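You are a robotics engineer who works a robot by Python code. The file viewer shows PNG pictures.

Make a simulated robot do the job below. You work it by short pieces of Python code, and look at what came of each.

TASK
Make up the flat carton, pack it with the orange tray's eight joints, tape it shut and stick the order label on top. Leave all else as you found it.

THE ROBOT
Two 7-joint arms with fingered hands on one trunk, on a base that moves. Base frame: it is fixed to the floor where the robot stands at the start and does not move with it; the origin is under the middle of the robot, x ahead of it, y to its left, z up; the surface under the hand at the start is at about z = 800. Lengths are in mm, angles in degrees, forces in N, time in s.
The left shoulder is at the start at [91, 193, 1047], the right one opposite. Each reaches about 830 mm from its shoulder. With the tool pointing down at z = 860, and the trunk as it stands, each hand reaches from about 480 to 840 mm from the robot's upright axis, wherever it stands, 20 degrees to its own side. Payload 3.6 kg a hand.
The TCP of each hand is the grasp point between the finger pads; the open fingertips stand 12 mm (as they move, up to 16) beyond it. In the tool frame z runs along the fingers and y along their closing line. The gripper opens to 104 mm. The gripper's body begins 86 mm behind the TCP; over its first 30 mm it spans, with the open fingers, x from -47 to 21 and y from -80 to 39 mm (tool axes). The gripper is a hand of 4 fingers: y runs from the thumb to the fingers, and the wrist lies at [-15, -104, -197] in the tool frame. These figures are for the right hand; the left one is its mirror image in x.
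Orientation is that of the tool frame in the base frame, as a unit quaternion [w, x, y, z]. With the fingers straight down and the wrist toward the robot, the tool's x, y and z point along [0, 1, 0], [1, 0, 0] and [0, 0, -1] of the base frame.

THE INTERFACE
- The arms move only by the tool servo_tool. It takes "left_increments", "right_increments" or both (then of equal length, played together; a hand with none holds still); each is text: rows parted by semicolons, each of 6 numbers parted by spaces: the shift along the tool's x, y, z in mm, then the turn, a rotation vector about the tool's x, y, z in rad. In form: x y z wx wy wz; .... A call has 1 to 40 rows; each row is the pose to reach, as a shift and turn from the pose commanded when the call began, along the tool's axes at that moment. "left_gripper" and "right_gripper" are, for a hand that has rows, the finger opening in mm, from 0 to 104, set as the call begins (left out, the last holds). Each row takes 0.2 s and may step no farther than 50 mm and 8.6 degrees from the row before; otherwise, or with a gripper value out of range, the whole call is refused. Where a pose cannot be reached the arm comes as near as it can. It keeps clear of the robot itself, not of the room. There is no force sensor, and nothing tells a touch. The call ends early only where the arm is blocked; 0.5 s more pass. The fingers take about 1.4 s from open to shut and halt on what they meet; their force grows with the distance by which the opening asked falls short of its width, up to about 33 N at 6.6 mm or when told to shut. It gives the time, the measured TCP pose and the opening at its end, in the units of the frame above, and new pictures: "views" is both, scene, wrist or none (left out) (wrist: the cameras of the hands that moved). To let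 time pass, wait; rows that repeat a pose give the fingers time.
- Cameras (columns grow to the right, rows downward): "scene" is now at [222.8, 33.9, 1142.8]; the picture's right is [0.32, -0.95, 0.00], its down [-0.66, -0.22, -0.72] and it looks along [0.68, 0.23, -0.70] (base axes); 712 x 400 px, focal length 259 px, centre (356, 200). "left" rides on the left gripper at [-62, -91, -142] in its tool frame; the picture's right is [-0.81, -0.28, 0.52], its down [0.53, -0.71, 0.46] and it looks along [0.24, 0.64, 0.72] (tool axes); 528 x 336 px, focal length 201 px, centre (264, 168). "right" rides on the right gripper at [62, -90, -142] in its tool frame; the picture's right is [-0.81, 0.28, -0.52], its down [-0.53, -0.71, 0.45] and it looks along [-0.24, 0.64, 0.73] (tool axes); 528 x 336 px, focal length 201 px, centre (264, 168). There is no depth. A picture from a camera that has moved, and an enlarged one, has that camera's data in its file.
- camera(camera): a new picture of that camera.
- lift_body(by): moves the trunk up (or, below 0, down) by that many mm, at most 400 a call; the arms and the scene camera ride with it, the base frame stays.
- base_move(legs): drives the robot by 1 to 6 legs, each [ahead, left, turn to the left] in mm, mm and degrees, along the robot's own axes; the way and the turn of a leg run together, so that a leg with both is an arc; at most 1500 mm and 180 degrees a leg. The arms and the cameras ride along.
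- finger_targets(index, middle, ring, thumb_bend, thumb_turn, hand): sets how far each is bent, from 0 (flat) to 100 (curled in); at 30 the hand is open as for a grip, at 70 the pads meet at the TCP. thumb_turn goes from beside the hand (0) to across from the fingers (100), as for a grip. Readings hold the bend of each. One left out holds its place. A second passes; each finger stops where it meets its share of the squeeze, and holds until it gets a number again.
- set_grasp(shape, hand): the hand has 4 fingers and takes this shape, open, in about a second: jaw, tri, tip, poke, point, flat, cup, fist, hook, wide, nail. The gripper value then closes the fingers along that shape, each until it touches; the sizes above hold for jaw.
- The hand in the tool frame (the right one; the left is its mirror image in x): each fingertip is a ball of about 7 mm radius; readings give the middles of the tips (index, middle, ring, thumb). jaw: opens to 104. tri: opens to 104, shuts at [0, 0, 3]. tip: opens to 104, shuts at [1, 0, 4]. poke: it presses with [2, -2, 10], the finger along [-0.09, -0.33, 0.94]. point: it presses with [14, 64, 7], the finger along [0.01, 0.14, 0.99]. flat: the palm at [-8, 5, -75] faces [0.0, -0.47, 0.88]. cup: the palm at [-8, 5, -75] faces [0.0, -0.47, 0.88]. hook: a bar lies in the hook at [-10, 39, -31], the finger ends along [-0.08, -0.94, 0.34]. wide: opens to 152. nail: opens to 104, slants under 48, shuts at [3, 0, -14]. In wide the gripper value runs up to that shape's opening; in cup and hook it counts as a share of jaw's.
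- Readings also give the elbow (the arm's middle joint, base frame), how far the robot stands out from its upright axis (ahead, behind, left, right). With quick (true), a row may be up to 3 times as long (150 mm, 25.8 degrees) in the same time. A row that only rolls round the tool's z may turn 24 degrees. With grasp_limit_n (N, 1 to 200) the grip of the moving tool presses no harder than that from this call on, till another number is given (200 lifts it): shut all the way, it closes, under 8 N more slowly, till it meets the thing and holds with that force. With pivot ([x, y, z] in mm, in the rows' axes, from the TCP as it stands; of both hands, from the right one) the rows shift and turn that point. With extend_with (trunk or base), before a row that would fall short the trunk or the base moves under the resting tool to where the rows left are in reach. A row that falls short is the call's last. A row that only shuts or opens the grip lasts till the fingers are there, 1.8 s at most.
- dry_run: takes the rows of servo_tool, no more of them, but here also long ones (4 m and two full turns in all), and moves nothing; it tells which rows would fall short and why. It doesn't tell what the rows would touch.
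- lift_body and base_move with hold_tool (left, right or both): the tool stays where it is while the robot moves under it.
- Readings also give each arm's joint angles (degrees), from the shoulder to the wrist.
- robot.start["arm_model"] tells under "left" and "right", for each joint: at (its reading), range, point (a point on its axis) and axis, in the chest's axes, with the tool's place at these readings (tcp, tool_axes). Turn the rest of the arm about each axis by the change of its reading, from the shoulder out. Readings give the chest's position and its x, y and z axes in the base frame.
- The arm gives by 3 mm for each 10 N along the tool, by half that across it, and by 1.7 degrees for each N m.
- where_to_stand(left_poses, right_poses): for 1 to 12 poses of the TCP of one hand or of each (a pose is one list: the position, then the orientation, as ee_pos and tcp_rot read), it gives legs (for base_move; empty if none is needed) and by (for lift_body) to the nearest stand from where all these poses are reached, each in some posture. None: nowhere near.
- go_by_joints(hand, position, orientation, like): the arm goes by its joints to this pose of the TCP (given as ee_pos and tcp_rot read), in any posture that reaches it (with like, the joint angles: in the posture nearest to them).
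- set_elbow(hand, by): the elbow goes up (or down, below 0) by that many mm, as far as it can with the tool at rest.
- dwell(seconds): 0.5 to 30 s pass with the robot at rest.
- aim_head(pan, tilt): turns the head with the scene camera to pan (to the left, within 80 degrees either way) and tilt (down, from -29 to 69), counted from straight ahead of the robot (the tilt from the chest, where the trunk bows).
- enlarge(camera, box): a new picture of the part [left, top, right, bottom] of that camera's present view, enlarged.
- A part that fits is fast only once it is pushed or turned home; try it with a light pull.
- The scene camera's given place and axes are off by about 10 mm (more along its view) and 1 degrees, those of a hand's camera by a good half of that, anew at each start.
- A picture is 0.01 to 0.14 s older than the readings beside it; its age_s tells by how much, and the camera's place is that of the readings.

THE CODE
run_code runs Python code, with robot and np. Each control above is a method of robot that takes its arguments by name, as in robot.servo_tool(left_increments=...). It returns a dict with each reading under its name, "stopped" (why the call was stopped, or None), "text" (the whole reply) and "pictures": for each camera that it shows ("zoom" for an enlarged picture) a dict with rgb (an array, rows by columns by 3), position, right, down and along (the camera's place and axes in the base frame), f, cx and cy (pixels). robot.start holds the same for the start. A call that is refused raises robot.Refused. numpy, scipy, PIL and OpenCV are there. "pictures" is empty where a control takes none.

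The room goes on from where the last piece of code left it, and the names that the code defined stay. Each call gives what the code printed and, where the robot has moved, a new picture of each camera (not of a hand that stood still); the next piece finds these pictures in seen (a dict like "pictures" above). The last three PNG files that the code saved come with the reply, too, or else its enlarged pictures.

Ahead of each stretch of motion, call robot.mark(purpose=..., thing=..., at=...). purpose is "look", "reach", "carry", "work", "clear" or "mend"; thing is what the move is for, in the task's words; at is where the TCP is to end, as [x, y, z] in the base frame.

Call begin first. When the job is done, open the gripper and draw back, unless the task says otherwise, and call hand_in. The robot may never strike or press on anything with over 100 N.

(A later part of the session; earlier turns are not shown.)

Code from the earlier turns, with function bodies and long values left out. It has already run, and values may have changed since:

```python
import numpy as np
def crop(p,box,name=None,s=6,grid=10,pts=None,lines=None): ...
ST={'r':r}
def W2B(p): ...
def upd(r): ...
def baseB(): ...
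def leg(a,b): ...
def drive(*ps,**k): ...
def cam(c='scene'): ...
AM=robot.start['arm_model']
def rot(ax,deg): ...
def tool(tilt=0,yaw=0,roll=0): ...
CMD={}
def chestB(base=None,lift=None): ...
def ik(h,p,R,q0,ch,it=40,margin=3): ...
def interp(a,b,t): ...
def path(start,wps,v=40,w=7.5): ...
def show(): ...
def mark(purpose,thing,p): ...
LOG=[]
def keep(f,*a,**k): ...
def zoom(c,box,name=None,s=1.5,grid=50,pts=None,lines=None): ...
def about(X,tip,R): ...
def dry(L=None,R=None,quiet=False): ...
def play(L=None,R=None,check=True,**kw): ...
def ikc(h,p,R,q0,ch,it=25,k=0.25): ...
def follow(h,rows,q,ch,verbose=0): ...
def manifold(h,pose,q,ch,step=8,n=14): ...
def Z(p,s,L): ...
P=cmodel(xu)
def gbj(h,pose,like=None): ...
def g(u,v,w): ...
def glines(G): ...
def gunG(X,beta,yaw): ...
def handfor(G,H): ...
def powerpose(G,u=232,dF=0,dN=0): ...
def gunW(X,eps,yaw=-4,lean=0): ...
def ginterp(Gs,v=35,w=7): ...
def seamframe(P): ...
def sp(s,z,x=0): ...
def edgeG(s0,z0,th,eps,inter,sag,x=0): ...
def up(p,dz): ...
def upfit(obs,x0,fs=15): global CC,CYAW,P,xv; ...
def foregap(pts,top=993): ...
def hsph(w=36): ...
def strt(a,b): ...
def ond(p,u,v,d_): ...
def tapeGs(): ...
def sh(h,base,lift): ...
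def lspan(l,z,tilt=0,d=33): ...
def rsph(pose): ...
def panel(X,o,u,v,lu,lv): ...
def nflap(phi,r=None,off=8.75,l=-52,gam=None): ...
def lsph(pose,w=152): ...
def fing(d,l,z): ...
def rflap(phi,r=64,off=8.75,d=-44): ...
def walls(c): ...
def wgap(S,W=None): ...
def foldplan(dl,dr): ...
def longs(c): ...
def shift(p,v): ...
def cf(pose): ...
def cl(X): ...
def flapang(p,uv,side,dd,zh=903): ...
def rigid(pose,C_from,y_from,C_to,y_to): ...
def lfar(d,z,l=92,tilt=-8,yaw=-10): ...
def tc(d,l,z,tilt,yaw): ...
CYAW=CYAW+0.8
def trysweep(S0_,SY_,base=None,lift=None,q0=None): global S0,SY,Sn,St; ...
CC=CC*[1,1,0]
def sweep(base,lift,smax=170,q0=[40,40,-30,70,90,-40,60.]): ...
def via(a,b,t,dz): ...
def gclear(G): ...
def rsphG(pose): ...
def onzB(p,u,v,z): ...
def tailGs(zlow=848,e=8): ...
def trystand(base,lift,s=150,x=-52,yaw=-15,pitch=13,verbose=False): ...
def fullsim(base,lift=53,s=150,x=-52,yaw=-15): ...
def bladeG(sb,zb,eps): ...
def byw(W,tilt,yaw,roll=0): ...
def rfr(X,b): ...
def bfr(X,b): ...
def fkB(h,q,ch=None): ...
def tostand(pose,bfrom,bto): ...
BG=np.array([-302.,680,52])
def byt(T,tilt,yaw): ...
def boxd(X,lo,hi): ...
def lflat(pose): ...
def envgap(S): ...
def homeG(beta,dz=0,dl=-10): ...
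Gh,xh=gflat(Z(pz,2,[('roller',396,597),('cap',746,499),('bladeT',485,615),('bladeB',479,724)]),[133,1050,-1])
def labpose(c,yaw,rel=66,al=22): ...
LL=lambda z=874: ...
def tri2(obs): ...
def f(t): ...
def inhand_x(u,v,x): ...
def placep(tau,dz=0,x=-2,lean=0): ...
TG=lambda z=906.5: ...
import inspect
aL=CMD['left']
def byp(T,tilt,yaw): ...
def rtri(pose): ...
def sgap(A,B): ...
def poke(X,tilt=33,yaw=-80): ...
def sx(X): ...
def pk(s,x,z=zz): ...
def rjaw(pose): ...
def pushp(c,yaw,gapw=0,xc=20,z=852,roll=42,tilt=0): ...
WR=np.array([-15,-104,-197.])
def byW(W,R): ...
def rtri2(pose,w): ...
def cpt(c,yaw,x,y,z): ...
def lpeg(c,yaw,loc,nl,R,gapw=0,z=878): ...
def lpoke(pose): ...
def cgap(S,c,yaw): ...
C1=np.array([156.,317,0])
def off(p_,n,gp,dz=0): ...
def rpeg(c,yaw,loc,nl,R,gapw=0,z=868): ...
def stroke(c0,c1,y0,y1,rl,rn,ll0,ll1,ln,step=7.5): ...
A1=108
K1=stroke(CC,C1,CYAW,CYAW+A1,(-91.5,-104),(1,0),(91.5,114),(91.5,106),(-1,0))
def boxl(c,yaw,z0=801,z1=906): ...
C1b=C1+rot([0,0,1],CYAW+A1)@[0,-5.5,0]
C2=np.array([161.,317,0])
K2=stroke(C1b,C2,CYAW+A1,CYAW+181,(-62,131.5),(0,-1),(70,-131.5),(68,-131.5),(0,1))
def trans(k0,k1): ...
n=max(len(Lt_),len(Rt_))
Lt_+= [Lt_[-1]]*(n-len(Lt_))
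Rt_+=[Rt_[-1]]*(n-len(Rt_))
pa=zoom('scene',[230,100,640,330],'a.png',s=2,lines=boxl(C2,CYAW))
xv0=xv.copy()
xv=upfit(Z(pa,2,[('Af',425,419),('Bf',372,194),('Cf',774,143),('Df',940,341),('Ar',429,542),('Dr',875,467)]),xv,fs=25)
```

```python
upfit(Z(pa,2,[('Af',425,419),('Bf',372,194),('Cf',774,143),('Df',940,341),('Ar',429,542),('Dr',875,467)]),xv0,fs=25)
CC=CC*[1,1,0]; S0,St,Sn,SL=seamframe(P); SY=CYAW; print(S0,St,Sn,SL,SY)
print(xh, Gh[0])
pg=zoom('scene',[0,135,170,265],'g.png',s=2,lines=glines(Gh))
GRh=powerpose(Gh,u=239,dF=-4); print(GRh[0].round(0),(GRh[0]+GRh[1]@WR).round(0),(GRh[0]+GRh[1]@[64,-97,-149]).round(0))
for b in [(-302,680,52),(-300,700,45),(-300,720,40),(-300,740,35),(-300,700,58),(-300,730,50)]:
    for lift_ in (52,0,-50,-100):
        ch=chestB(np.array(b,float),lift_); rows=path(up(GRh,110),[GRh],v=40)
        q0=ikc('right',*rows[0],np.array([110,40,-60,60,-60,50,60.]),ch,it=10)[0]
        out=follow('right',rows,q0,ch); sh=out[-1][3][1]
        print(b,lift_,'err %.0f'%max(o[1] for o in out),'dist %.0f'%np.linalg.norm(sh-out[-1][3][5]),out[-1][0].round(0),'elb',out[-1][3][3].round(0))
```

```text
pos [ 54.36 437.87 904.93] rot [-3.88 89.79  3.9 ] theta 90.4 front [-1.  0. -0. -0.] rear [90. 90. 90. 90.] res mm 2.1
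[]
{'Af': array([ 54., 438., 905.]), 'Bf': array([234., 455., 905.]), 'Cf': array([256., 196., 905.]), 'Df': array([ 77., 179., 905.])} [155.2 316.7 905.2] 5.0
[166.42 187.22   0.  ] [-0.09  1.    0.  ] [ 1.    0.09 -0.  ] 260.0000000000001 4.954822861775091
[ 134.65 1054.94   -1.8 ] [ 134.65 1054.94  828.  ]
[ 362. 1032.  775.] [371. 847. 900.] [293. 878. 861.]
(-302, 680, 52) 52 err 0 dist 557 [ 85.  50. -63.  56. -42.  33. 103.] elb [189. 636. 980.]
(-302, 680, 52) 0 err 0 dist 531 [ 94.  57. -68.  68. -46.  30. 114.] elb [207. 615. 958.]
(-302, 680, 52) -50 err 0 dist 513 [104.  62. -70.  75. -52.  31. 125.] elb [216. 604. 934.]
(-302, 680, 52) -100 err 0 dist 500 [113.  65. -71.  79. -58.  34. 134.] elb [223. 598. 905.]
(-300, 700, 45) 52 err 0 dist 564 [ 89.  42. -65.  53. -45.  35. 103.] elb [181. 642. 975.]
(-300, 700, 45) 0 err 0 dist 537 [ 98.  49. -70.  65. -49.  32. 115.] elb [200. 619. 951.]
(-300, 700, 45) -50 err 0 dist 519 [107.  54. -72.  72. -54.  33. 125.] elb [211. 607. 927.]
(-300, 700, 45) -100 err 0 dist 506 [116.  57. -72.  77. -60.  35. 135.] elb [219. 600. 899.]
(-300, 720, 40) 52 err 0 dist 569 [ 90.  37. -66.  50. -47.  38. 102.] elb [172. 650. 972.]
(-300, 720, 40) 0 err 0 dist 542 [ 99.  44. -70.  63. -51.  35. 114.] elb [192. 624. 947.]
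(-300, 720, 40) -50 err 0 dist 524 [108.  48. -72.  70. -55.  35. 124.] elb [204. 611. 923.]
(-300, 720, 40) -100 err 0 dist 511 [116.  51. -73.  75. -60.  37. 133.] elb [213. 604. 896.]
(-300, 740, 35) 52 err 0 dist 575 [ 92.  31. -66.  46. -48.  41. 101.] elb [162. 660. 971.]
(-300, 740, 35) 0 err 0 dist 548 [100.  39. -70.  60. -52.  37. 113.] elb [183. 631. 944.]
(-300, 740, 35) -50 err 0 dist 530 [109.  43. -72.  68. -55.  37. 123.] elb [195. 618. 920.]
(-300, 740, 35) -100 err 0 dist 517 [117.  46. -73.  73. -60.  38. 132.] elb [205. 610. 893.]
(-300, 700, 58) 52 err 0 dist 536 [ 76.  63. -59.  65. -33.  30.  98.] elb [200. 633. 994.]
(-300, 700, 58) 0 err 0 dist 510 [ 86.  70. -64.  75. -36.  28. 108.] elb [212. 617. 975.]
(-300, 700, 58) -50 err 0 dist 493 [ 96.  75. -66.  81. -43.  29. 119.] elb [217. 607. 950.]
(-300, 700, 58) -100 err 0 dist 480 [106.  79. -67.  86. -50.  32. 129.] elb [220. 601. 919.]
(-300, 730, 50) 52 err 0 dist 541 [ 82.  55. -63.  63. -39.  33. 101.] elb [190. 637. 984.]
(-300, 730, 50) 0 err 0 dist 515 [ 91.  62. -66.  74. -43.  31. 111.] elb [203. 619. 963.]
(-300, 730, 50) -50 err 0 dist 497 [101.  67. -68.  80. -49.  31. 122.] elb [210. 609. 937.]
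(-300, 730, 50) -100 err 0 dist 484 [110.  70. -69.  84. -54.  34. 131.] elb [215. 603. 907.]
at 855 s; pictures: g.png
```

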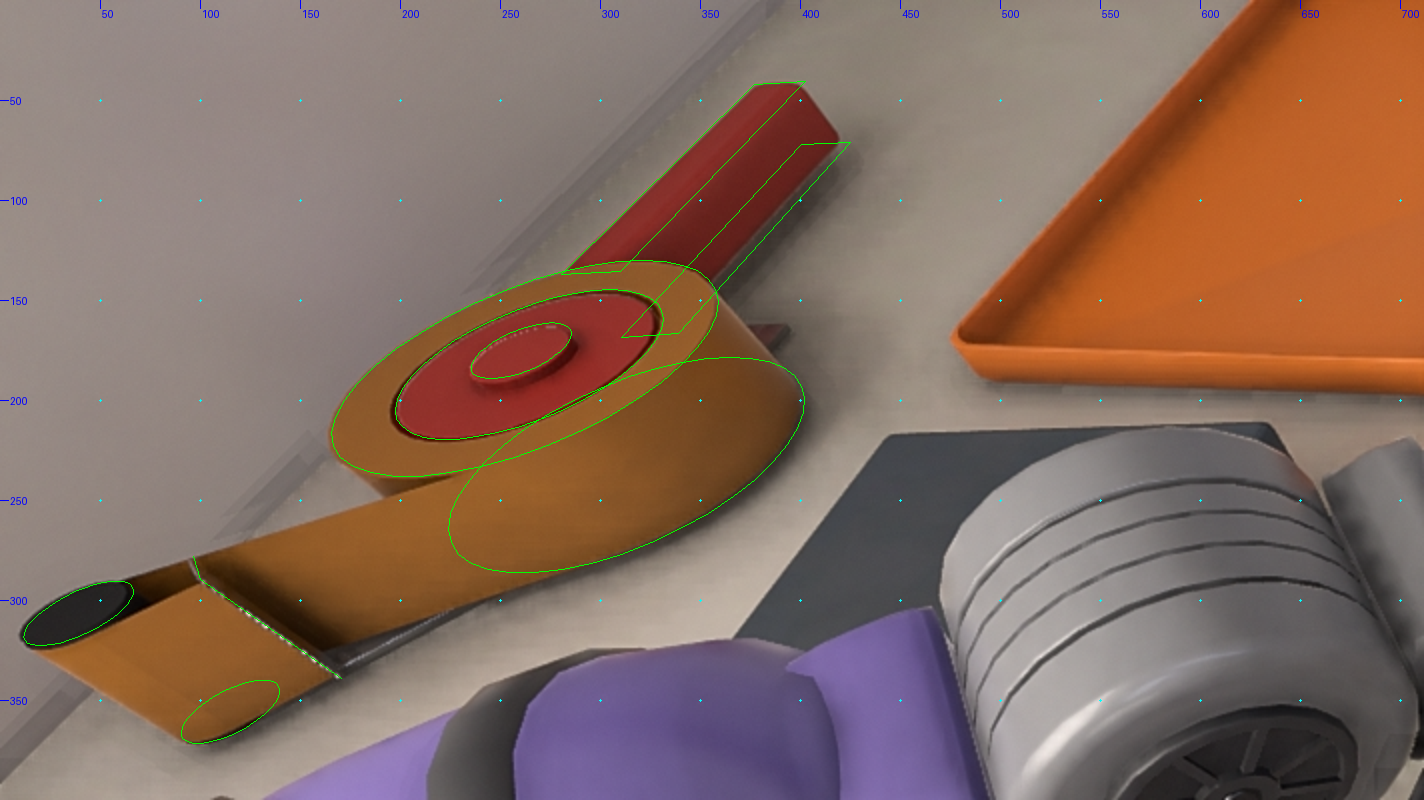

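```python
qR=np.array(ST['r']['right_joint angles']); qL=np.array(ST['r']['left_joint angles']); b0=baseB()
def rollpinch(G,rel=76,depth=15):
    R=G[1]@(Gh[1].T@tool(0,xh[2]+rel)); return about(G[0]+G[1]@g(105,61.5,25-depth),np.array([-8,0,2.]),R)
PICK=rollpinch(Gh); print(PICK[0].round(0),(PICK[0]+PICK[1]@WR).round(0))
BP=np.array([-330.,632,32]); BW=np.array([-360.,470,20]); chP=chestB(BP,53); chW=chestB(BW,53)
GL=gunG([205,368,933.5],0,-85)     # on the carton's top
print('plate on carton',[cl(GL[0]+GL[1]@g(u,v,0))[:2].round(0).tolist() for u,v in [(0,0),(105,61.5),(126,43),(177,84),(177,0),(215,37)]])
LAY=rollpinch(GL); GRl=powerpose(GL,u=239,dF=-4)
Hp=(GRl[1].T@(GL[0]-GRl[0]),GRl[1].T@GL[1]); print(Hp[0].round(0))
ride_new=(np.array([175.,820,1000]),tool(8,60)); ride=tostand(ride_new,BP,b0); print('ride',ride[0].round(0))
a=CMD['right']
R1=path(a,[shift(a,[-8,-18,40]),(a[0]+[-25,-10,95],interp(a,ride,0.25)[1]),ride],v=45,w=8.2); o1=follow('right',R1,qR,chestB(),verbose=3)
carry_new=up(rollpinch(gunG([215,400,933.5],0,-70)),75); carry=tostand(carry_new,BW,BP); print('carry',carry[0].round(0))
R2=path(ride_new,[up(PICK,60),PICK,up(PICK,70),carry],v=45,w=8.2); o2=follow('right',R2,o1[-1][0],chP,verbose=3); print()
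R3=path(carry_new,[up(LAY,30),LAY,up(LAY,60),up(GRl,108),GRl,up(GRl,60)],v=45,w=8.2); o3=follow('right',R3,o2[-1][0],chW,verbose=2); print()
G0=(GL[0]+[0,0,60],GL[1]); Gs=[G0,gunW(sp(215,975),130,SY),gunW(sp(222,940),85,SY),edgeG(222,906,90,82,5,0),edgeG(254,906,90,78,4,0),edgeG(261.75,902.5,140,36,0,0),edgeG(261.75,895,180,10,5,0),edgeG(261.75,850,180,10,5,0),edgeG(261.75,851,180,60,0,0)]
R4=[handfor(G,Hp) for G in ginterp(Gs)]; o4=follow('right',R4,o3[-1][0],chW,verbose=3)
```

```text
[230. 992. 840.] [ 216.  888. 1037.]
plate on carton [[54.0, 47.0], [-7.0, -58.0], [11.0, -79.0], [-30.0, -130.0], [54.0, -130.0], [17.0, -168.0]]
[228.  39. -39.]
ride [ 124.  363. 1000.]
   0 [228. 158. 915.] err 0 0 q [ 87.  67. -68.  69.   9.  51.  67.] elb [-179.  -10. 1018.] wr [ 99. -24. 938.]
   3 [194. 205. 976.] err 0 0 q [117.  79. -87. 101. -38.  23. 125.] elb [-217.  -36. 1087.] wr [  58.   55. 1070.]
   6 [141. 324. 994.] err 18 13 q [ 167.   58. -137.  109.  -56.   24.  169.] elb [-160.   13. 1207.] wr [  69.  181. 1148.]
   7 [ 124.  363. 1000.] err 31 18 q [ 167.   47. -139.  105.  -46.   27.  169.] elb [-128.   56. 1239.] wr [  90.  228. 1158.]
carry [ 248.  569. 1020.]
   0 [186. 854. 980.] err 16 13 q [ 167.   34. -144.  101.  -39.   21.  169.] elb [ 100.  485. 1276.] wr [ 201.  732. 1164.]
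   3 [219. 958. 920.] err 3 3 q [ 154.   13. -144.   80.  -34.   21.  169.] elb [ 100.  614. 1245.] wr [ 209.  849. 1115.]
   6 [230. 992. 840.] err 0 0 q [ 140.    6. -143.   66.  -36.   20.  167.] elb [ 106.  660. 1179.] wr [ 216.  888. 1037.]
   9 [232. 950. 921.] err 4 3 q [ 153.   13. -144.   77.  -33.   24.  169.] elb [ 103.  612. 1241.] wr [ 222.  846. 1119.]
   12 [237. 823. 954.] err 21 17 q [ 162.   36. -144.   90.  -39.   30.  169.] elb [ 114.  484. 1253.] wr [ 255.  716. 1153.]
   15 [243. 696. 987.] err 48 27 q [ 167.   59. -143.   93.  -48.   45.  169.] elb [  97.  367. 1210.] wr [ 289.  578. 1162.]
   18 [ 248.  569. 1020.] err 18 14 q [ 34. 144. -26. 119. -21.  16. 169.] elb [ -43.  356. 1347.] wr [ 180.  464. 1198.]

   0 [173. 277. 998.] err 24 17 q [ 35. 144. -33. 126. -16.   6. 167.] elb [-142.  136. 1345.] wr [  76.  190. 1162.]
   2 [154. 266. 946.] err 0 0 q [ 35. 131. -17. 137.  67. -45.  92.] elb [-122.   96. 1301.] wr [  49.  268. 1143.]
   4 [ 154.  266. 1006.] err 0 0 q [ 45. 131. -13. 134.  84. -52.  77.] elb [-153.   84. 1300.] wr [  49.  267. 1203.]
   6 [182. 203. 997.] err 0 0 q [ 68. 125. -41. 135.  60. -40.  72.] elb [-201.   40. 1246.] wr [  32.  190. 1163.]
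   8 [209. 140. 989.] err 0 0 q [ 86. 124. -69. 127.  35. -20.  73.] elb [-236.   20. 1198.] wr [  26.  108. 1114.]
   10 [209. 140. 917.] err 0 0 q [103. 118. -91. 126.  16. -22.  80.] elb [-227.    6. 1138.] wr [  26.  108. 1042.]
   12 [209. 140. 911.] err 0 0 q [104. 118. -93. 126.  13. -22.  81.] elb [-225.    6. 1135.] wr [  26.  108. 1036.]
   13 [209. 140. 941.] err 0 0 q [ 97. 120. -83. 127.  22. -22.  78.] elb [-230.    9. 1158.] wr [  26.  108. 1066.]

   0 [221. 141. 949.] err 0 0 q [106. 119. -90. 126.  12. -20.  80.] elb [-233.    6. 1135.] wr [  27.  105. 1056.]
   3 [248. 150. 983.] err 0 0 q [ 135.  120. -111.  122.  -16.  -11.   84.] elb [-237.    7. 1060.] wr [  37.   95. 1033.]
   6 [ 262.  168. 1026.] err 0 0 q [ 167.  127. -128.  117.  -32.    5.   77.] elb [-227.   33.  968.] wr [  53.   87. 1019.]
   9 [ 259.  194. 1072.] err 0 0 q [ 163.  121. -129.  112.   31.   23.    6.] elb [-209.   23.  992.] wr [  73.   83. 1015.]
   12 [ 237.  226. 1115.] err 0 0 q [ 154.  113. -125.  109.   39.   44.   -9.] elb [-188.   13. 1031.] wr [  92.   83. 1022.]
   15 [ 212.  268. 1151.] err 0 0 q [ 139.  108. -110.  110.   35.   51.  -14.] elb [-174.    8. 1069.] wr [ 102.   96. 1061.]
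   18 [ 206.  339. 1172.] err 0 0 q [127. 104. -87. 118.  14.  35.   2.] elb [-155.   10. 1098.] wr [  98.  146. 1141.]
   21 [ 199.  417. 1168.] err 0 0 q [110.  94. -58. 123. -35.  27.  47.] elb [-102.   26. 1115.] wr [  91.  224. 1200.]
   24 [ 194.  477. 1140.] err 0 0 q [108.  83. -56. 128. -71.  28.  78.] elb [ -52.   51. 1102.] wr [  85.  289. 1193.]
   27 [ 187.  564. 1112.] err 0 0 q [120.  58. -62. 125. -99.  56. 101.] elb [  43.  143. 1109.] wr [  75.  407. 1225.]
   30 [ 180.  636. 1057.] err 0 0 q [ 126.   37.  -73.  115. -107.   75.  104.] elb [  88.  254. 1130.] wr [  64.  529. 1215.]
   33 [177. 673. 979.] err 0 0 q [ 127.   21.  -85.  104. -111.   83.  102.] elb [  94.  339. 1131.] wr [  56.  625. 1160.]
   36 [176. 681. 905.] err 0 0 q [ 123.   16.  -94.  100. -115.   81.  104.] elb [  92.  366. 1107.] wr [  54.  652. 1090.]
   39 [179. 653. 974.] err 0 0 q [ 124.   32.  -85.  114. -115.   72.  107.] elb [  94.  280. 1115.] wr [  61.  567. 1143.]
   42 [ 183.  605. 1029.] err 0 0 q [ 119.   50.  -74.  125. -113.   59.  107.] elb [  68.  187. 1100.] wr [  70.  469. 1166.]
   44 [ 187.  565. 1056.] err 0 0 q [ 114.   63.  -68.  129. -108.   45.  104.] elb [  30.  125. 1089.] wr [  75.  402. 1162.]
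at 855 s; pictures: none, as the robot has not moved
```

```python
def listM(pose,ch,q0,n=16):
    q1=ik('right',pose[0],pose[1],np.array(q0,float),ch,it=80)[0]
    for qq,pp in manifold('right',pose,q1,ch,step=8,n=n)[::3]:
        qq=(qq+180)%360-180; print('   ',qq.round(0),'elb',pp[3].round(0))
print('PICK'); listM(PICK,chP,[100,40,-70,70,-70,60,150])
print('LAY'); listM(LAY,chW,[60,60,-40,120,90,-70,20])
print('GRl'); listM(GRl,chW,[41,75,-12,94,61,-24,16.])
print(AM['right']['range'])
for t in LOG:
    d={ln.split(':')[0]:ln.split(':',1)[1] for ln in t.split('\n') if ':' in ln}
    ts=float(d['time_s'])
    if 690<ts<770 and 'right_joint angles' in d: print(round(ts),np.round(eval(d['right_joint angles'])).astype(int).tolist(),np.round(eval(d['left_joint angles'])).astype(int).tolist())
```

```text
PICK
    [117. -45.  95.  66. 125.  68. 106.] elb [ -59.  808. 1080.]
    [135. -39. 131.  66. 106.  53.  98.] elb [ -38.  798. 1143.]
    [146. -25. 163.  66.  81.  36.  97.] elb [   6.  762. 1192.]
    [ 147.  -11. -174.   66.   48.   22.  110.] elb [  51.  720. 1206.]
    [ 145.   -3. -160.   66.   11.   18.  134.] elb [  79.  690. 1199.]
    [ 141.    4. -147.   66.  -27.   19.  161.] elb [ 101.  667. 1184.]
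    [ 134.   12. -129.   66.  -63.   27. -178.] elb [ 123.  638. 1152.]
    [ 120.   18. -100.   66.  -92.   43. -172.] elb [ 137.  614. 1088.]
    [ 102.   16.  -67.   66. -115.   60. -177.] elb [ 124.  615. 1012.]
    [  88.    5.  -36.   66. -139.   76.  170.] elb [ 81. 647. 950.]
    [  82.  -12.   -6.   66. -165.   85.  153.] elb [ 22. 702. 929.]
LAY
    [-132.  133. -163.  137.   39. -122.   42.] elb [-55. 125. 913.]
    [-148.  107. -161.  137.   56. -101.   63.] elb [ -88.   43. 1021.]
    [ 179.   96. -135.  137.   61.  -90.   69.] elb [-100.   27. 1080.]
    [ 144.   94. -102.  137.   62.  -87.   71.] elb [-103.   25. 1097.]
    [110.  94. -69. 137.  62. -84.  72.] elb [-105.   24. 1110.]
    [ 75.  97. -36. 137.  63. -80.  75.] elb [-109.   25. 1133.]
    [ 45. 113. -16. 137.  66. -63.  83.] elb [-119.   44. 1220.]
    [ 31. 142. -19. 137.  64. -34. 100.] elb [-120.  140. 1340.]
    [ 22. 161. -25. 137.  43. -16. 131.] elb [-110.  233. 1383.]
    [ 18. 168. -28. 137.  12. -12. 165.] elb [-102.  278. 1390.]
    [  15.  174.  -31.  137.  -20.  -12. -160.] elb [ -96.  312. 1390.]
GRl
    [ 126.    6.  112.  124.  -24. -102. -121.] elb [  91.  368. 1117.]
    [ 101.   -1.   97.  124.   -3. -109.  -92.] elb [ 64. 395. 987.]
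    [  75.   -0.   80.  124.   18. -105.  -63.] elb [ -4. 366. 877.]
    [ 48.   8.  64. 124.  36. -91. -36.] elb [-100.  283.  812.]
    [ 21.  24.  53. 124.  47. -69. -12.] elb [-195.  165.  828.]
    [ -6.  43.  50. 124.  48. -46.  13.] elb [-247.   62.  920.]
    [-34.  56.  58. 124.  35. -30.  42.] elb [-247.   15. 1022.]
    [-59.  63.  71. 124.  15. -23.  73.] elb [-230.    4. 1092.]
    [-83.  65.  86. 124.  -8. -23. 103.] elb [-207.    7. 1143.]
    [-111.   64.  103.  124.  -29.  -27.  132.] elb [-176.   20. 1193.]
    [-141.   58.  120.  124.  -43.  -37.  158.] elb [-126.   55. 1246.]
[[-66.0, 170.0], [-23.0, 147.0], [-147.0, 147.0], [2.0, 144.0], [-164.0, 164.0], [-115.0, 115.0], [-172.0, 172.0]]
693 [-32, 102, 44, 88, 47, -6, 51] [136, 29, -99, 118, 62, -78, 86]
695 [-35, 102, 47, 88, 45, -6, 53] [136, 31, -99, 124, 61, -80, 90]
700 [-17, 80, 41, 107, 57, -20, 27] [135, 31, -99, 124, 60, -80, 90]
705 [38, 70, -7, 94, 62, -25, 9] [135, 31, -99, 124, 60, -80, 90]
706 [39, 63, -14, 86, 63, -17, 1] [135, 31, -99, 124, 60, -80, 90]
714 [72, 57, -43, 41, 29, 93, 14] [135, 31, -99, 124, 60, -80, 90]
716 [68, 55, -43, 45, 28, 95, 4] [135, 31, -99, 125, 59, -80, 91]
716 [67, 55, -43, 47, 27, 94, 4] [135, 31, -99, 125, 59, -80, 91]
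718 [68, 65, -40, 62, 25, 83, 3] [135, 31, -99, 125, 59, -80, 91]
722 [104, 71, -51, 107, -36, 47, 37] [135, 31, -100, 125, 58, -80, 92]
724 [119, 58, -68, 117, -61, 27, 65] [135, 31, -100, 125, 59, -80, 91]
729 [105, 99, -58, 118, -23, 36, 31] [124, -5, -102, 135, 20, -99, 105]
734 [105, 99, -57, 118, -24, 36, 32] [71, -8, -93, 118, -21, -94, 63]
736 [106, 81, -49, 122, -65, 38, 73] [71, -8, -93, 118, -21, -93, 63]
740 [127, 15, -87, 95, -110, 88, 98] [71, -7, -93, 118, -22, -92, 64]
742 [127, 10, -90, 88, -107, 93, 94] [71, -7, -93, 118, -22, -92, 63]
743 [124, 10, -92, 89, -110, 90, 95] [71, -7, -93, 118, -22, -92, 63]
745 [121, 45, -72, 118, -106, 67, 100] [71, -7, -93, 118, -22, -92, 63]
747 [117, 56, -66, 124, -104, 58, 101] [71, -7, -93, 118, -22, -92, 63]
748 [118, 53, -68, 123, -107, 59, 103] [71, -7, -93, 118, -22, -93, 63]
749 [131, 44, -63, 113, -97, 69, 102] [71, -8, -93, 119, -22, -93, 63]
756 [119, 66, -58, 106, -103, 54, 141] [49, 39, -111, 69, 30, -32, 60]
761 [89, 51, -54, 65, -63, 42, 105] [49, 39, -111, 69, 30, -32, 60]
764 [88, 49, -52, 59, -60, 45, 103] [49, 39, -111, 69, 30, -32, 60]
766 [87, 49, -52, 60, -60, 44, 102] [49, 39, -111, 69, 30, -32, 60]
at 855 s; pictures: none, as the robot has not moved
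```

```python
qP=ik('right',*ride_new,np.array([105,45,-75,100,85,-50,10.]),chP,it=80)[0]; print('ride q',qP.round(0))
def chain(GL,BW,carry_new,verbose=3):
    chW=chestB(np.array(BW,float),53); LAY=rollpinch(GL); GRl=powerpose(GL,u=239,dF=-4); carry=tostand(carry_new,BW,BP)
    R2=path(ride_new,[up(PICK,60),PICK,up(PICK,70),carry],v=45,w=8.2); o2=follow('right',R2,qP,chP,verbose=verbose); print()
    R3=path(carry_new,[up(LAY,50),LAY,up(LAY,60),up(GRl,108),GRl,up(GRl,60)],v=45,w=8.2); o3=follow('right',R3,o2[-1][0],chW,verbose=verbose); print()
    G0=(GL[0]+[0,0,85],GL[1]); Gs=[(GL[0]+[0,0,60],GL[1]),G0,gunW(sp(20,965),140,SY),gunW(sp(222,945),85,SY),edgeG(222,906,90,82,5,0),edgeG(254,906,90,78,4,0),edgeG(261.75,902.5,140,36,0,0),edgeG(261.75,895,180,10,5,0),edgeG(261.75,850,180,10,5,0)]
    R4=[handfor(G,Hp) for G in ginterp(Gs)]; o4=follow('right',R4,o3[-1][0],chW,verbose=verbose)
GL=gunG([262,160,828],0,-85)
chain(GL,BW,up(rollpinch(gunG([250,400,828],0,-55)),175))
```

```text
ride q [121.  54. -74. 121.  69. -69.  42.]
   0 [186. 854. 980.] err 0 0 q [119.  48. -75. 113.  69. -67.  37.] elb [ 149.  454. 1100.] wr [ 141.  736. 1164.]
   3 [219. 958. 920.] err 0 0 q [116.  27. -78.  82.  73. -61.  17.] elb [ 149.  566. 1077.] wr [ 198.  849. 1114.]
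   6 [230. 992. 840.] err 0 0 q [109.  18. -80.  66.  73. -54.   6.] elb [ 132.  611. 1040.] wr [ 216.  888. 1037.]
   9 [238. 951. 920.] err 0 0 q [115.  26. -76.  78.  74. -63.  13.] elb [ 148.  570. 1076.] wr [ 217.  848. 1118.]
   12 [263. 828. 952.] err 0 0 q [116.  47. -74.  97.  73. -69.  25.] elb [ 150.  457. 1087.] wr [ 220.  731. 1149.]
   15 [287. 704. 983.] err 0 0 q [117.  65. -70. 107.  76. -73.  28.] elb [ 117.  363. 1099.] wr [ 224.  619. 1181.]
   18 [ 312.  580. 1015.] err 0 0 q [118.  81. -66. 106.  80. -77.  25.] elb [  68.  296. 1109.] wr [ 232.  511. 1212.]

   0 [249. 248. 994.] err 0 0 q [115.  87. -67. 109.  79. -73.  27.] elb [ -70.   41. 1108.] wr [ 153.  205. 1191.]
   3 [226. 134. 932.] err 0 0 q [107. 103. -73. 109.  76. -59.  31.] elb [-147.   12. 1119.] wr [ 122.  117. 1129.]
   6 [211.  58. 865.] err 0 0 q [102. 108. -84. 104.  71. -45.  36.] elb [-172.    8. 1127.] wr [ 106.   59. 1062.]
   9 [211.  58. 900.] err 0 0 q [102. 109. -78. 105.  75. -50.  33.] elb [-177.    8. 1131.] wr [ 106.   59. 1097.]
   12 [252. -37. 888.] err 0 0 q [ 117.  110. -100.   84.  116.  -20.  -26.] elb [-190.    5. 1101.] wr [  84.  -58. 1034.]
   15 [266. -68. 811.] err 0 0 q [ 164.  111. -142.   64.  147.  -24.  -73.] elb [-168.   18. 1020.] wr [ 83. -99. 936.]
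   18 [266. -68. 835.] err 0 0 q [ 156.  110. -134.   67.  143.  -24.  -68.] elb [-173.   14. 1033.] wr [  83. -100.  960.]

   0 [266. -68. 860.] err 0 0 q [ 148.  110. -125.   69.  141.  -24.  -63.] elb [-177.   11. 1048.] wr [  83. -100.  985.]
   3 [285. -59. 900.] err 0 0 q [ 168.  116. -132.   67.  159.  -30.  -98.] elb [-182.   22. 1001.] wr [  75. -105.  963.]
   6 [293. -42. 951.] err 16 9 q [ 167.  120. -124.   74.  161.  -34. -110.] elb [-199.   23.  992.] wr [ 64. -97. 986.]
   9 [ 284.  -20. 1008.] err 25 17 q [ 167.  122. -117.   79.  161.  -41. -118.] elb [-209.   25.  988.] wr [  53.  -95. 1015.]
   12 [ 259.    8. 1065.] err 28 26 q [ 167.  124. -111.   82.  161.  -52. -127.] elb [-215.   25.  986.] wr [  40.  -97. 1046.]
   15 [ 230.   65. 1116.] err 21 27 q [ 167.  123. -107.   88.  161.  -60. -136.] elb [-212.   23.  991.] wr [  44.  -77. 1083.]
   18 [ 219.  189. 1155.] err 10 13 q [ 167.  117. -109.  103.  161.  -53. -144.] elb [-190.   19. 1009.] wr [  74.   15. 1127.]
   21 [ 207.  324. 1174.] err 0 0 q [ 162.  105. -110.  115.  163.  -40. -150.] elb [-145.   15. 1058.] wr [  99.  129. 1165.]
   24 [ 198.  429. 1141.] err 0 0 q [ 142.   92.  -93.  126.  136.  -27. -129.] elb [ -95.   28. 1105.] wr [  90.  238. 1182.]
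   27 [ 192.  507. 1134.] err 0 0 q [138.  77. -86. 128.  99. -31. -91.] elb [ -27.   70. 1132.] wr [  82.  327. 1208.]
   30 [ 184.  590. 1096.] err 0 0 q [138.  53. -84. 122.  81. -53. -75.] elb [  50.  166. 1164.] wr [  71.  448. 1227.]
   33 [ 179.  651. 1032.] err 0 0 q [136.  32. -88. 112.  76. -70. -74.] elb [  85.  275. 1173.] wr [  61.  563. 1201.]
   36 [176. 681. 950.] err 0 0 q [132.  16. -96.  99.  73. -80. -77.] elb [  88.  366. 1154.] wr [  54.  652. 1135.]
   38 [176. 681. 905.] err 0 0 q [127.  16. -98. 100.  67. -78. -75.] elb [  91.  368. 1126.] wr [  54.  652. 1090.]
at 855 s; pictures: none, as the robot has not moved
```

```python
def gunAt(com,yaw,z=933):
    G=gunG([0,0,z],0,yaw); c=cpt(CC,CYAW,com[0],com[1],z); return c-G[1]@g(126,43,0),G[1]
def chain(GL,BW,verbose=3):
    chW=chestB(np.array(BW,float),53); LAY=rollpinch(GL); GRl=powerpose(GL,u=239,dF=-4)
    carry_new=up(LAY,60); carry=tostand(carry_new,BW,BP)
    R2=path(ride_new,[up(PICK,60),PICK,up(PICK,70),carry],v=45,w=8.2); o2=follow('right',R2,qP,chP)
    R3=path(carry_new,[LAY,up(LAY,50),up(GRl,100),GRl,up(GRl,40)],v=45,w=8.2); o3=follow('right',R3,o2[-1][0],chW,verbose=verbose); print()
    Gs=[(GL[0]+[0,0,40],GL[1]),gunW(sp(200,1000),140,SY),gunW(sp(222,945),85,SY),edgeG(222,906,90,82,5,0),edgeG(254,906,90,78,4,0),edgeG(261.75,902.5,140,36,0,0),edgeG(261.75,895,180,10,5,0),edgeG(261.75,850,180,10,5,0)]
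    R4=[handfor(G,Hp) for G in ginterp(Gs)]; o4=follow('right',R4,o3[-1][0],chW,verbose=verbose+1)
    print('max err',[round(max(o[1] for o in oo)) for oo in (o2,o3,o4)])
for yw in (-60,-75):
    GL=gunAt((25,-72),yw); print('==',yw,[cl(GL[0]+GL[1]@g(u,v,0))[:2].round(0).tolist() for u,v in [(0,0),(105,61.5),(177,84),(177,0),(213,20),(213,60)]])
    chain(GL,BW)
```

```text
== -60 [[11.0, 60.0], [-1.0, -61.0], [9.0, -136.0], [86.0, -100.0], [83.0, -141.0], [46.0, -158.0]]
   0 [158. 264. 975.] err 0 0 q [114. 100. -67. 131.  79. -70.  38.] elb [-135.   15. 1116.] wr [  61.  221. 1172.]
   3 [158. 264. 995.] err 0 0 q [113.  99. -63. 130.  81. -74.  37.] elb [-130.   17. 1117.] wr [  61.  221. 1192.]
   6 [235. 195. 984.] err 0 0 q [112. 109. -78. 114.  96. -34.  -1.] elb [-180.    6. 1119.] wr [  92.  105. 1130.]
   9 [261. 173. 914.] err 0 0 q [ 121.  106. -101.  104.  125.  -18.  -42.] elb [-169.    7. 1096.] wr [ 108.   67. 1039.]
   11 [261. 173. 920.] err 0 0 q [118. 107. -98. 104. 125. -18. -41.] elb [-170.    7. 1100.] wr [ 108.   67. 1045.]

   0 [269. 175. 936.] err 0 0 q [ 127.  108. -104.  105.  131.  -15.  -52.] elb [-176.    7. 1087.] wr [ 104.   67. 1043.]
   4 [ 282.  185. 1007.] err 0 0 q [ 164.  117. -128.  107.  157.  -16. -102.] elb [-192.   20. 1005.] wr [  93.   67. 1028.]
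   8 [ 264.  196. 1078.] err 14 12 q [ 167.  123. -121.  114.  161.  -21. -119.] elb [-210.   26.  984.] wr [  66.   70. 1059.]
   12 [ 218.  207. 1135.] err 21 26 q [ 167.  128. -113.  120.  161.  -30. -131.] elb [-233.   33.  970.] wr [  29.   68. 1086.]
   16 [ 209.  301. 1177.] err 7 9 q [ 167.  112. -113.  119.  161.  -34. -143.] elb [-168.   16. 1027.] wr [  74.  119. 1148.]
   20 [ 199.  417. 1173.] err 0 0 q [ 150.   93.  -97.  123.  140.  -29. -128.] elb [ -97.   28. 1105.] wr [  91.  224. 1204.]
   24 [ 192.  507. 1134.] err 0 0 q [140.  77. -87. 128.  99. -31. -91.] elb [ -28.   69. 1133.] wr [  82.  327. 1208.]
   28 [ 182.  614. 1078.] err 0 0 q [139.  46. -86. 119.  79. -59. -73.] elb [  66.  204. 1173.] wr [  68.  489. 1223.]
   32 [177. 673. 979.] err 0 0 q [134.  21. -94. 104.  74. -77. -75.] elb [  89.  337. 1164.] wr [  56.  625. 1160.]
   35 [176. 681. 905.] err 0 0 q [127.  16. -99. 100.  68. -77. -75.] elb [  91.  368. 1127.] wr [  54.  652. 1090.]
max err [0, 0, 21]
== -75 [[45.0, 60.0], [3.0, -55.0], [-6.0, -129.0], [76.0, -115.0], [63.0, -154.0], [23.0, -161.0]]
   0 [163. 271. 975.] err 0 0 q [116.  94. -69. 133.  70. -81.  58.] elb [-106.   24. 1111.] wr [  59.  254. 1172.]
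   3 [163. 271. 995.] err 0 0 q [116.  93. -64. 132.  73. -85.  57.] elb [-101.   26. 1113.] wr [  59.  254. 1192.]
   6 [220. 184. 984.] err 0 0 q [111. 113. -77. 124.  66. -38.  35.] elb [-200.    5. 1124.] wr [  58.  135. 1130.]
   9 [239. 156. 914.] err 0 0 q [115. 113. -98. 117.  50. -15.  39.] elb [-202.    4. 1107.] wr [  64.   93. 1039.]
   11 [239. 156. 920.] err 0 0 q [111. 113. -94. 117.  49. -14.  41.] elb [-202.    4. 1116.] wr [  64.   93. 1045.]

   0 [248. 157. 932.] err 0 0 q [ 120.  113. -101.  117.   39.  -11.   45.] elb [-207.    4. 1098.] wr [  62.   91. 1038.]
   4 [269. 166. 991.] err 0 0 q [ 155.  121. -125.  114.   16.    3.   42.] elb [-220.   17. 1010.] wr [  62.   82. 1014.]
   8 [ 263.  182. 1058.] err 0 0 q [ 162.  120. -131.  109.   39.   27.    5.] elb [-208.   21.  998.] wr [ 77.  74. 999.]
   12 [ 230.  202. 1121.] err 0 0 q [ 149.  111. -126.  104.   48.   59.  -14.] elb [-182.   11. 1045.] wr [  99.   67. 1000.]
   16 [ 212.  274. 1170.] err 0 0 q [131. 108. -99. 111.  32.  48. -10.] elb [-174.    7. 1085.] wr [ 102.   95. 1093.]
   20 [ 202.  387. 1179.] err 0 0 q [112.  98. -64. 121. -13.  28.  27.] elb [-126.   18. 1116.] wr [  94.  192. 1188.]
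   24 [ 194.  477. 1140.] err 0 0 q [104.  83. -52. 128. -72.  29.  78.] elb [ -51.   51. 1099.] wr [  85.  289. 1193.]
   28 [ 184.  590. 1096.] err 0 0 q [ 120.   50.  -62.  122. -103.   65.  102.] elb [  66.  183. 1109.] wr [  71.  448. 1227.]
   32 [ 178.  664. 1006.] err 0 0 q [ 126.   26.  -80.  108. -111.   82.  103.] elb [  95.  313. 1127.] wr [  59.  595. 1182.]
   36 [176. 681. 905.] err 0 0 q [ 122.   16.  -93.  100. -116.   82.  103.] elb [  92.  366. 1104.] wr [  54.  652. 1090.]
max err [0, 0, 0]
at 855 s; pictures: none, as the robot has not moved
```

```python
def chain(GL,BW,verbose=3):
    chW=chestB(np.array(BW,float),53); LAY=rollpinch(GL); GRl=powerpose(GL,u=239,dF=-4)
    carry_new=up(LAY,60); carry=tostand(carry_new,BW,BP); print('carry',carry[0].round(0))
    R2=path(ride_new,[up(PICK,60),PICK,up(PICK,70),carry],v=45,w=8.2); o2=follow('right',R2,qP,chP)
    R3=path(carry_new,[LAY,up(LAY,50),up(GRl,100),GRl,up(GRl,40)],v=45,w=8.2); o3=follow('right',R3,o2[-1][0],chW,verbose=verbose); print()
    Gs=[(GL[0]+[0,0,40],GL[1]),gunW(sp(222,950),85,SY),edgeG(222,906,90,82,5,0),edgeG(254,906,90,78,4,0),edgeG(261.75,902.5,140,36,0,0),edgeG(261.75,895,180,10,5,0),edgeG(261.75,850,180,10,5,0)]
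    R4=[handfor(G,Hp) for G in ginterp(Gs)]; o4=follow('right',R4,o3[-1][0],chW,verbose=verbose+1)
    print('max err',[round(max(o[1] for o in oo)) for oo in (o2,o3,o4)])
for yw,com in ((-5,(32,30)),(-20,(36,20))):
    GL=gunAt(com,yw); print('==',yw,[cl(GL[0]+GL[1]@g(u,v,0))[:2].round(0).tolist() for u,v in [(0,0),(105,61.5),(177,84),(177,0),(213,20),(213,75),(292,37)]])
    chain(GL,BW)
```

```text
== -5 [[-85.0, 94.0], [8.0, 15.0], [75.0, -19.0], [90.0, 64.0], [122.0, 38.0], [112.0, -17.0], [197.0, 7.0]]
carry [ 201.  607. 1005.]
   0 [154. 335. 975.] err 0 0 q [108.  87. -62. 116. 110. -69. -23.] elb [ -71.   40. 1104.] wr [ 135.  232. 1172.]
   3 [154. 335. 995.] err 0 0 q [109.  86. -59. 115. 111. -72. -22.] elb [ -66.   42. 1105.] wr [ 135.  232. 1192.]
   6 [255. 360. 984.] err 0 0 q [101.  74. -59.  85. 131. -67. -58.] elb [ -15.   79. 1077.] wr [ 247.  191. 1130.]
   9 [288. 368. 914.] err 0 0 q [ 90.  65. -54.  70. 138. -68. -77.] elb [   7.  109. 1035.] wr [ 287.  182. 1038.]
   11 [288. 368. 920.] err 0 0 q [ 89.  65. -51.  70. 136. -69. -75.] elb [   7.  109. 1033.] wr [ 287.  182. 1045.]

   0 [300. 372. 946.] err 0 0 q [ 91.  64. -48.  71. 133. -68. -77.] elb [  10.  110. 1038.] wr [ 287.  186. 1071.]
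   4 [ 313.  388. 1051.] err 0 0 q [ 93.  67. -39.  83. 125. -62. -86.] elb [   4.  100. 1056.] wr [ 253.  203. 1161.]
   8 [ 274.  405. 1135.] err 0 0 q [ 88.  74. -28. 102. 123. -51. -97.] elb [ -25.   72. 1068.] wr [ 180.  217. 1212.]
   12 [ 199.  417. 1178.] err 0 0 q [  75.   96.  -24.  123.  151.  -26. -138.] elb [-106.   26. 1134.] wr [  91.  224. 1210.]
   16 [ 194.  477. 1140.] err 0 0 q [ 80.  77. -23. 128. 102. -36. -98.] elb [ -40.   61. 1066.] wr [  85.  289. 1194.]
   20 [ 184.  590. 1096.] err 0 0 q [110.  45. -49. 122.  73. -74. -80.] elb [  73.  204. 1071.] wr [  71.  448. 1227.]
   24 [ 178.  664. 1006.] err 0 0 q [119.  24. -72. 108.  65. -88. -80.] elb [  96.  320. 1098.] wr [  59.  595. 1182.]
   28 [176. 681. 905.] err 0 0 q [117.  16. -87. 100.  60. -87. -79.] elb [  92.  366. 1080.] wr [  54.  652. 1090.]
max err [0, 0, 0]
== -20 [[-60.0, 112.0], [9.0, 12.0], [65.0, -39.0], [100.0, 37.0], [125.0, 4.0], [101.0, -46.0], [189.0, -45.0]]
carry [ 204.  606. 1005.]
   0 [157. 334. 975.] err 0 0 q [110.  90. -64. 122. 100. -65.  -4.] elb [ -83.   34. 1108.] wr [ 111.  239. 1172.]
   3 [157. 334. 995.] err 0 0 q [111.  89. -61. 120. 101. -69.  -3.] elb [ -78.   36. 1109.] wr [ 111.  239. 1192.]
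   6 [260. 331. 984.] err 0 0 q [103.  83. -64.  94. 128. -53. -47.] elb [ -53.   50. 1093.] wr [ 208.  170. 1130.]
   9 [295. 331. 914.] err 0 0 q [ 89.  77. -61.  81. 144. -50. -73.] elb [ -31.   68. 1061.] wr [ 245.  151. 1039.]
   11 [295. 331. 920.] err 0 0 q [ 88.  76. -58.  81. 142. -51. -71.] elb [ -31.   68. 1060.] wr [ 245.  151. 1045.]

   0 [306. 335. 944.] err 0 0 q [ 89.  76. -56.  81. 139. -51. -74.] elb [ -28.   70. 1061.] wr [ 248.  157. 1067.]
   4 [ 321.  358. 1041.] err 0 0 q [ 93.  75. -46.  88. 131. -50. -84.] elb [ -25.   72. 1071.] wr [ 233.  180. 1145.]
   8 [ 289.  386. 1124.] err 0 0 q [ 91.  79. -37. 101. 128. -44. -96.] elb [ -40.   59. 1082.] wr [ 182.  204. 1198.]
   12 [ 220.  412. 1173.] err 0 0 q [  82.   90.  -29.  118.  139.  -31. -122.] elb [ -85.   33. 1112.] wr [ 110.  221. 1213.]
   16 [ 196.  453. 1141.] err 0 0 q [  81.   87.  -30.  127.  121.  -27. -114.] elb [ -73.   39. 1099.] wr [  87.  263. 1188.]
   20 [ 187.  564. 1112.] err 0 0 q [107.  53. -46. 125.  78. -66. -81.] elb [  54.  163. 1071.] wr [  75.  407. 1225.]
   24 [ 179.  651. 1032.] err 0 0 q [119.  29. -68. 112.  67. -85. -79.] elb [  95.  293. 1100.] wr [  61.  563. 1201.]
   28 [176. 681. 928.] err 0 0 q [120.  16. -86. 100.  63. -88. -80.] elb [  92.  366. 1093.] wr [  54.  652. 1112.]
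   29 [176. 681. 905.] err 0 0 q [118.  16. -88. 100.  61. -86. -79.] elb [  92.  366. 1084.] wr [  54.  652. 1090.]
max err [0, 0, 0]
at 855 s; pictures: none, as the robot has not moved
```

```python
qR=np.array(ST['r']['right_joint angles']); qL=np.array(ST['r']['left_joint angles']); b0=baseB()
LPARK=up(tostand(aL,np.array([-434.45,480.22,6.19]),b0),-22); LPB=b0.copy()
l0=CMD['left']; a=CMD['right']
Lw=[shift(l0,[-18,32,0])+(36,),byp([-25,560,835],28,-50),byp([-85,625,720],10,-40),byp([-135,660,610],-3,-30),byp([-245,700,440],-27,-14),LPARK]
Lr=path(l0,Lw,v=48,w=8.2); ol=follow('left',Lr,qL,chestB(),verbose=4); print(len(Lr),[min(envgap(lpoke(p_))) for p_ in Lr],max(o[1] for o in ol))
print('elbow at BP',bfr(rfr(ol[-1][3][3],b0),BP).round(0),'at BG',bfr(rfr(ol[-1][3][3],b0),BG).round(0))
R1=path(a,[shift(a,[-6,-22,25])+(35,),shift(a,[-25,-10,115])],v=35); o1=follow('right',R1,qR,chestB())
qa=o1[-1][0]; qb=ik('right',*ride,np.array([112,52,-66,121,72,-72,40.]),chestB(),it=80)[0]; print(qa.round(0),qb.round(0))
for t in np.linspace(0,1,7):
    pose,pts=fkB('right',qa+(qb-qa)*t); print(round(t,2),pose[0].round(0),envgap(rtri2(pose,0)),'dmax',round(max(c[0]+r_ for c,r_ in rtri2(pose,0))))
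dry(Lr,R1)
```

```text
0 [ 71. 468. 882.] err 0 0 q [ 73.  52. -56. 125.  58. -24.   3.] elb [-194.  881.  942.] wr [-25. 648. 973.]
   4 [-24. 563. 837.] err 3 1 q [ 47.  76. -44. 141.  40. -20.  21.] elb [-301.  944. 1006.] wr [-128.  717.  960.]
   8 [-84. 628. 723.] err 0 0 q [ 25.  77. -40. 140.  15. -30.  38.] elb [-337.  946. 1006.] wr [-180.  727.  899.]
   12 [-156.  670.  579.] err 0 0 q [ 16.  64. -45. 123.   6. -39.  41.] elb [-370.  915.  939.] wr [-217.  720.  788.]
   16 [-244.  702.  443.] err 0 0 q [ 18.  48. -51.  96.  11. -41.  41.] elb [-383.  862.  875.] wr [-244.  718.  666.]
   20 [-383.  727.  347.] err 0 0 q [ 24.  34. -63.  61.  27. -39.  25.] elb [-368.  796.  823.] wr [-297.  716.  553.]
21 [15, 32, 57, 42, 35, 33, 21, 24, 37, 52, 67, 81, 101, 119, 135, 152, 169, 197, 214, 228, 242] 4.459133436300522
elbow at BP [-466.  955.  823.] at BG [-540.  937.  823.]
[ 93.  75. -67.  82.   6.  43.  76.] [116.  53. -65. 121.  68. -74.  40.]
0.0 [211. 166. 990.] (72, 158, 543) dmax 232
0.17 [ 257.  199. 1034.] (105, 182, 531) dmax 277
0.33 [ 281.  232. 1058.] (125, 211, 514) dmax 301
0.5 [ 281.  271. 1060.] (137, 242, 480) dmax 300
0.67 [ 253.  314. 1045.] (125, 230, 429) dmax 279
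0.83 [ 198.  349. 1022.] (104, 209, 377) dmax 231
1.0 [ 124.  363. 1000.] (83, 188, 352) dmax 166
every row is in reach
at 857 s; pictures: scene
```

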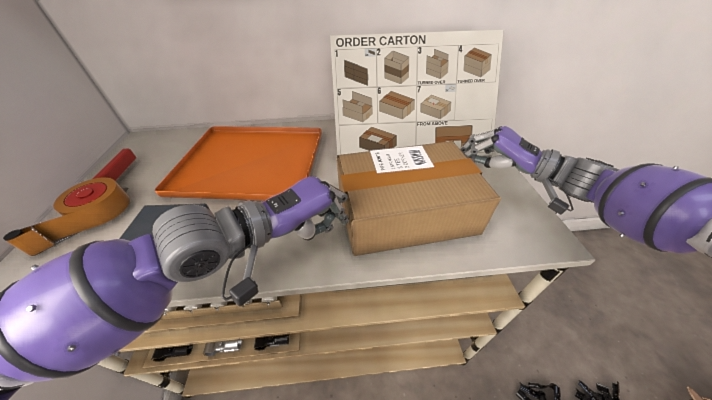

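```python
mark('clear','packed carton',R1[-1][0])
play(Lr,R1)
mark('reach','tape gun',PICK[0])
gbj('right',ride,like=qb); show()
el=W2B(ST['r']['left_elbow']); print('left elbow at BP',bfr(rfr(el,baseB()),BP).round(0))
if bfr(rfr(el,baseB()),BP)[1]<1005 and ST['r']['right_joint angles'][5]<0:
    keep(drive,BP); show()
    upd(robot.set_grasp(shape='wide',hand='right')); print(ST['r']['right_fingertips'])
    r=upd(robot.aim_head(pan=4,tilt=36))
    pg=zoom('scene',[250,110,490,280],'g.png',s=2,lines=glines(Gh))
    pr=cam('right'); crop(pr,(0,0,528,336),'r.png',2,50,None,glines(Gh))
```

```text
cmd of left changed by [ 1.44  0.13 -2.36] 0.2 deg
left [-383.65  727.02  348.5 ] off [-1.44 -0.13  2.36] 0.2 deg w 0.0 q [ 23.  33. -60.  61.  26. -39.  23.] elb [-376.  795.  826.]
right [123.51 363.1  999.4 ] off [-0.54 -0.67 -0.61] 0.1 deg w 0.1 q [115.  53. -64. 121.  68. -74.  39.] elb [ -97.   37. 1083.]
base [-408.32  448.08    2.52] lift 53.0 t 865.0
left elbow at BP [-473.  949.  826.]
legs [[130.8, 154.1, 29.48]] -> base [-326.83  635.03   32.69]
left [-448.18  883.83  348.2 ] off [-0.29 -1.17  0.09] 0.1 deg w 0.0 q [ 23.  33. -60.  61.  26. -39.  23.] elb [-471.  949.  823.]
right [174.93 826.63 999.2 ] off [ 0.66  0.14 -0.57] 0.2 deg w 0.1 q [115.  53. -64. 121.  68. -74.  39.] elb [ 150.  433. 1082.]
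base [-326.83  635.03   32.69] lift 53.0 t 867.5
[[8.3, 80.3, -11.3], [-10.4, 81.5, -12.8], [-26.3, 77.4, -12.8], [-1.4, -80.1, -11.0]]
at 870 s; pictures: scene, right, left, g.png, r.png
```

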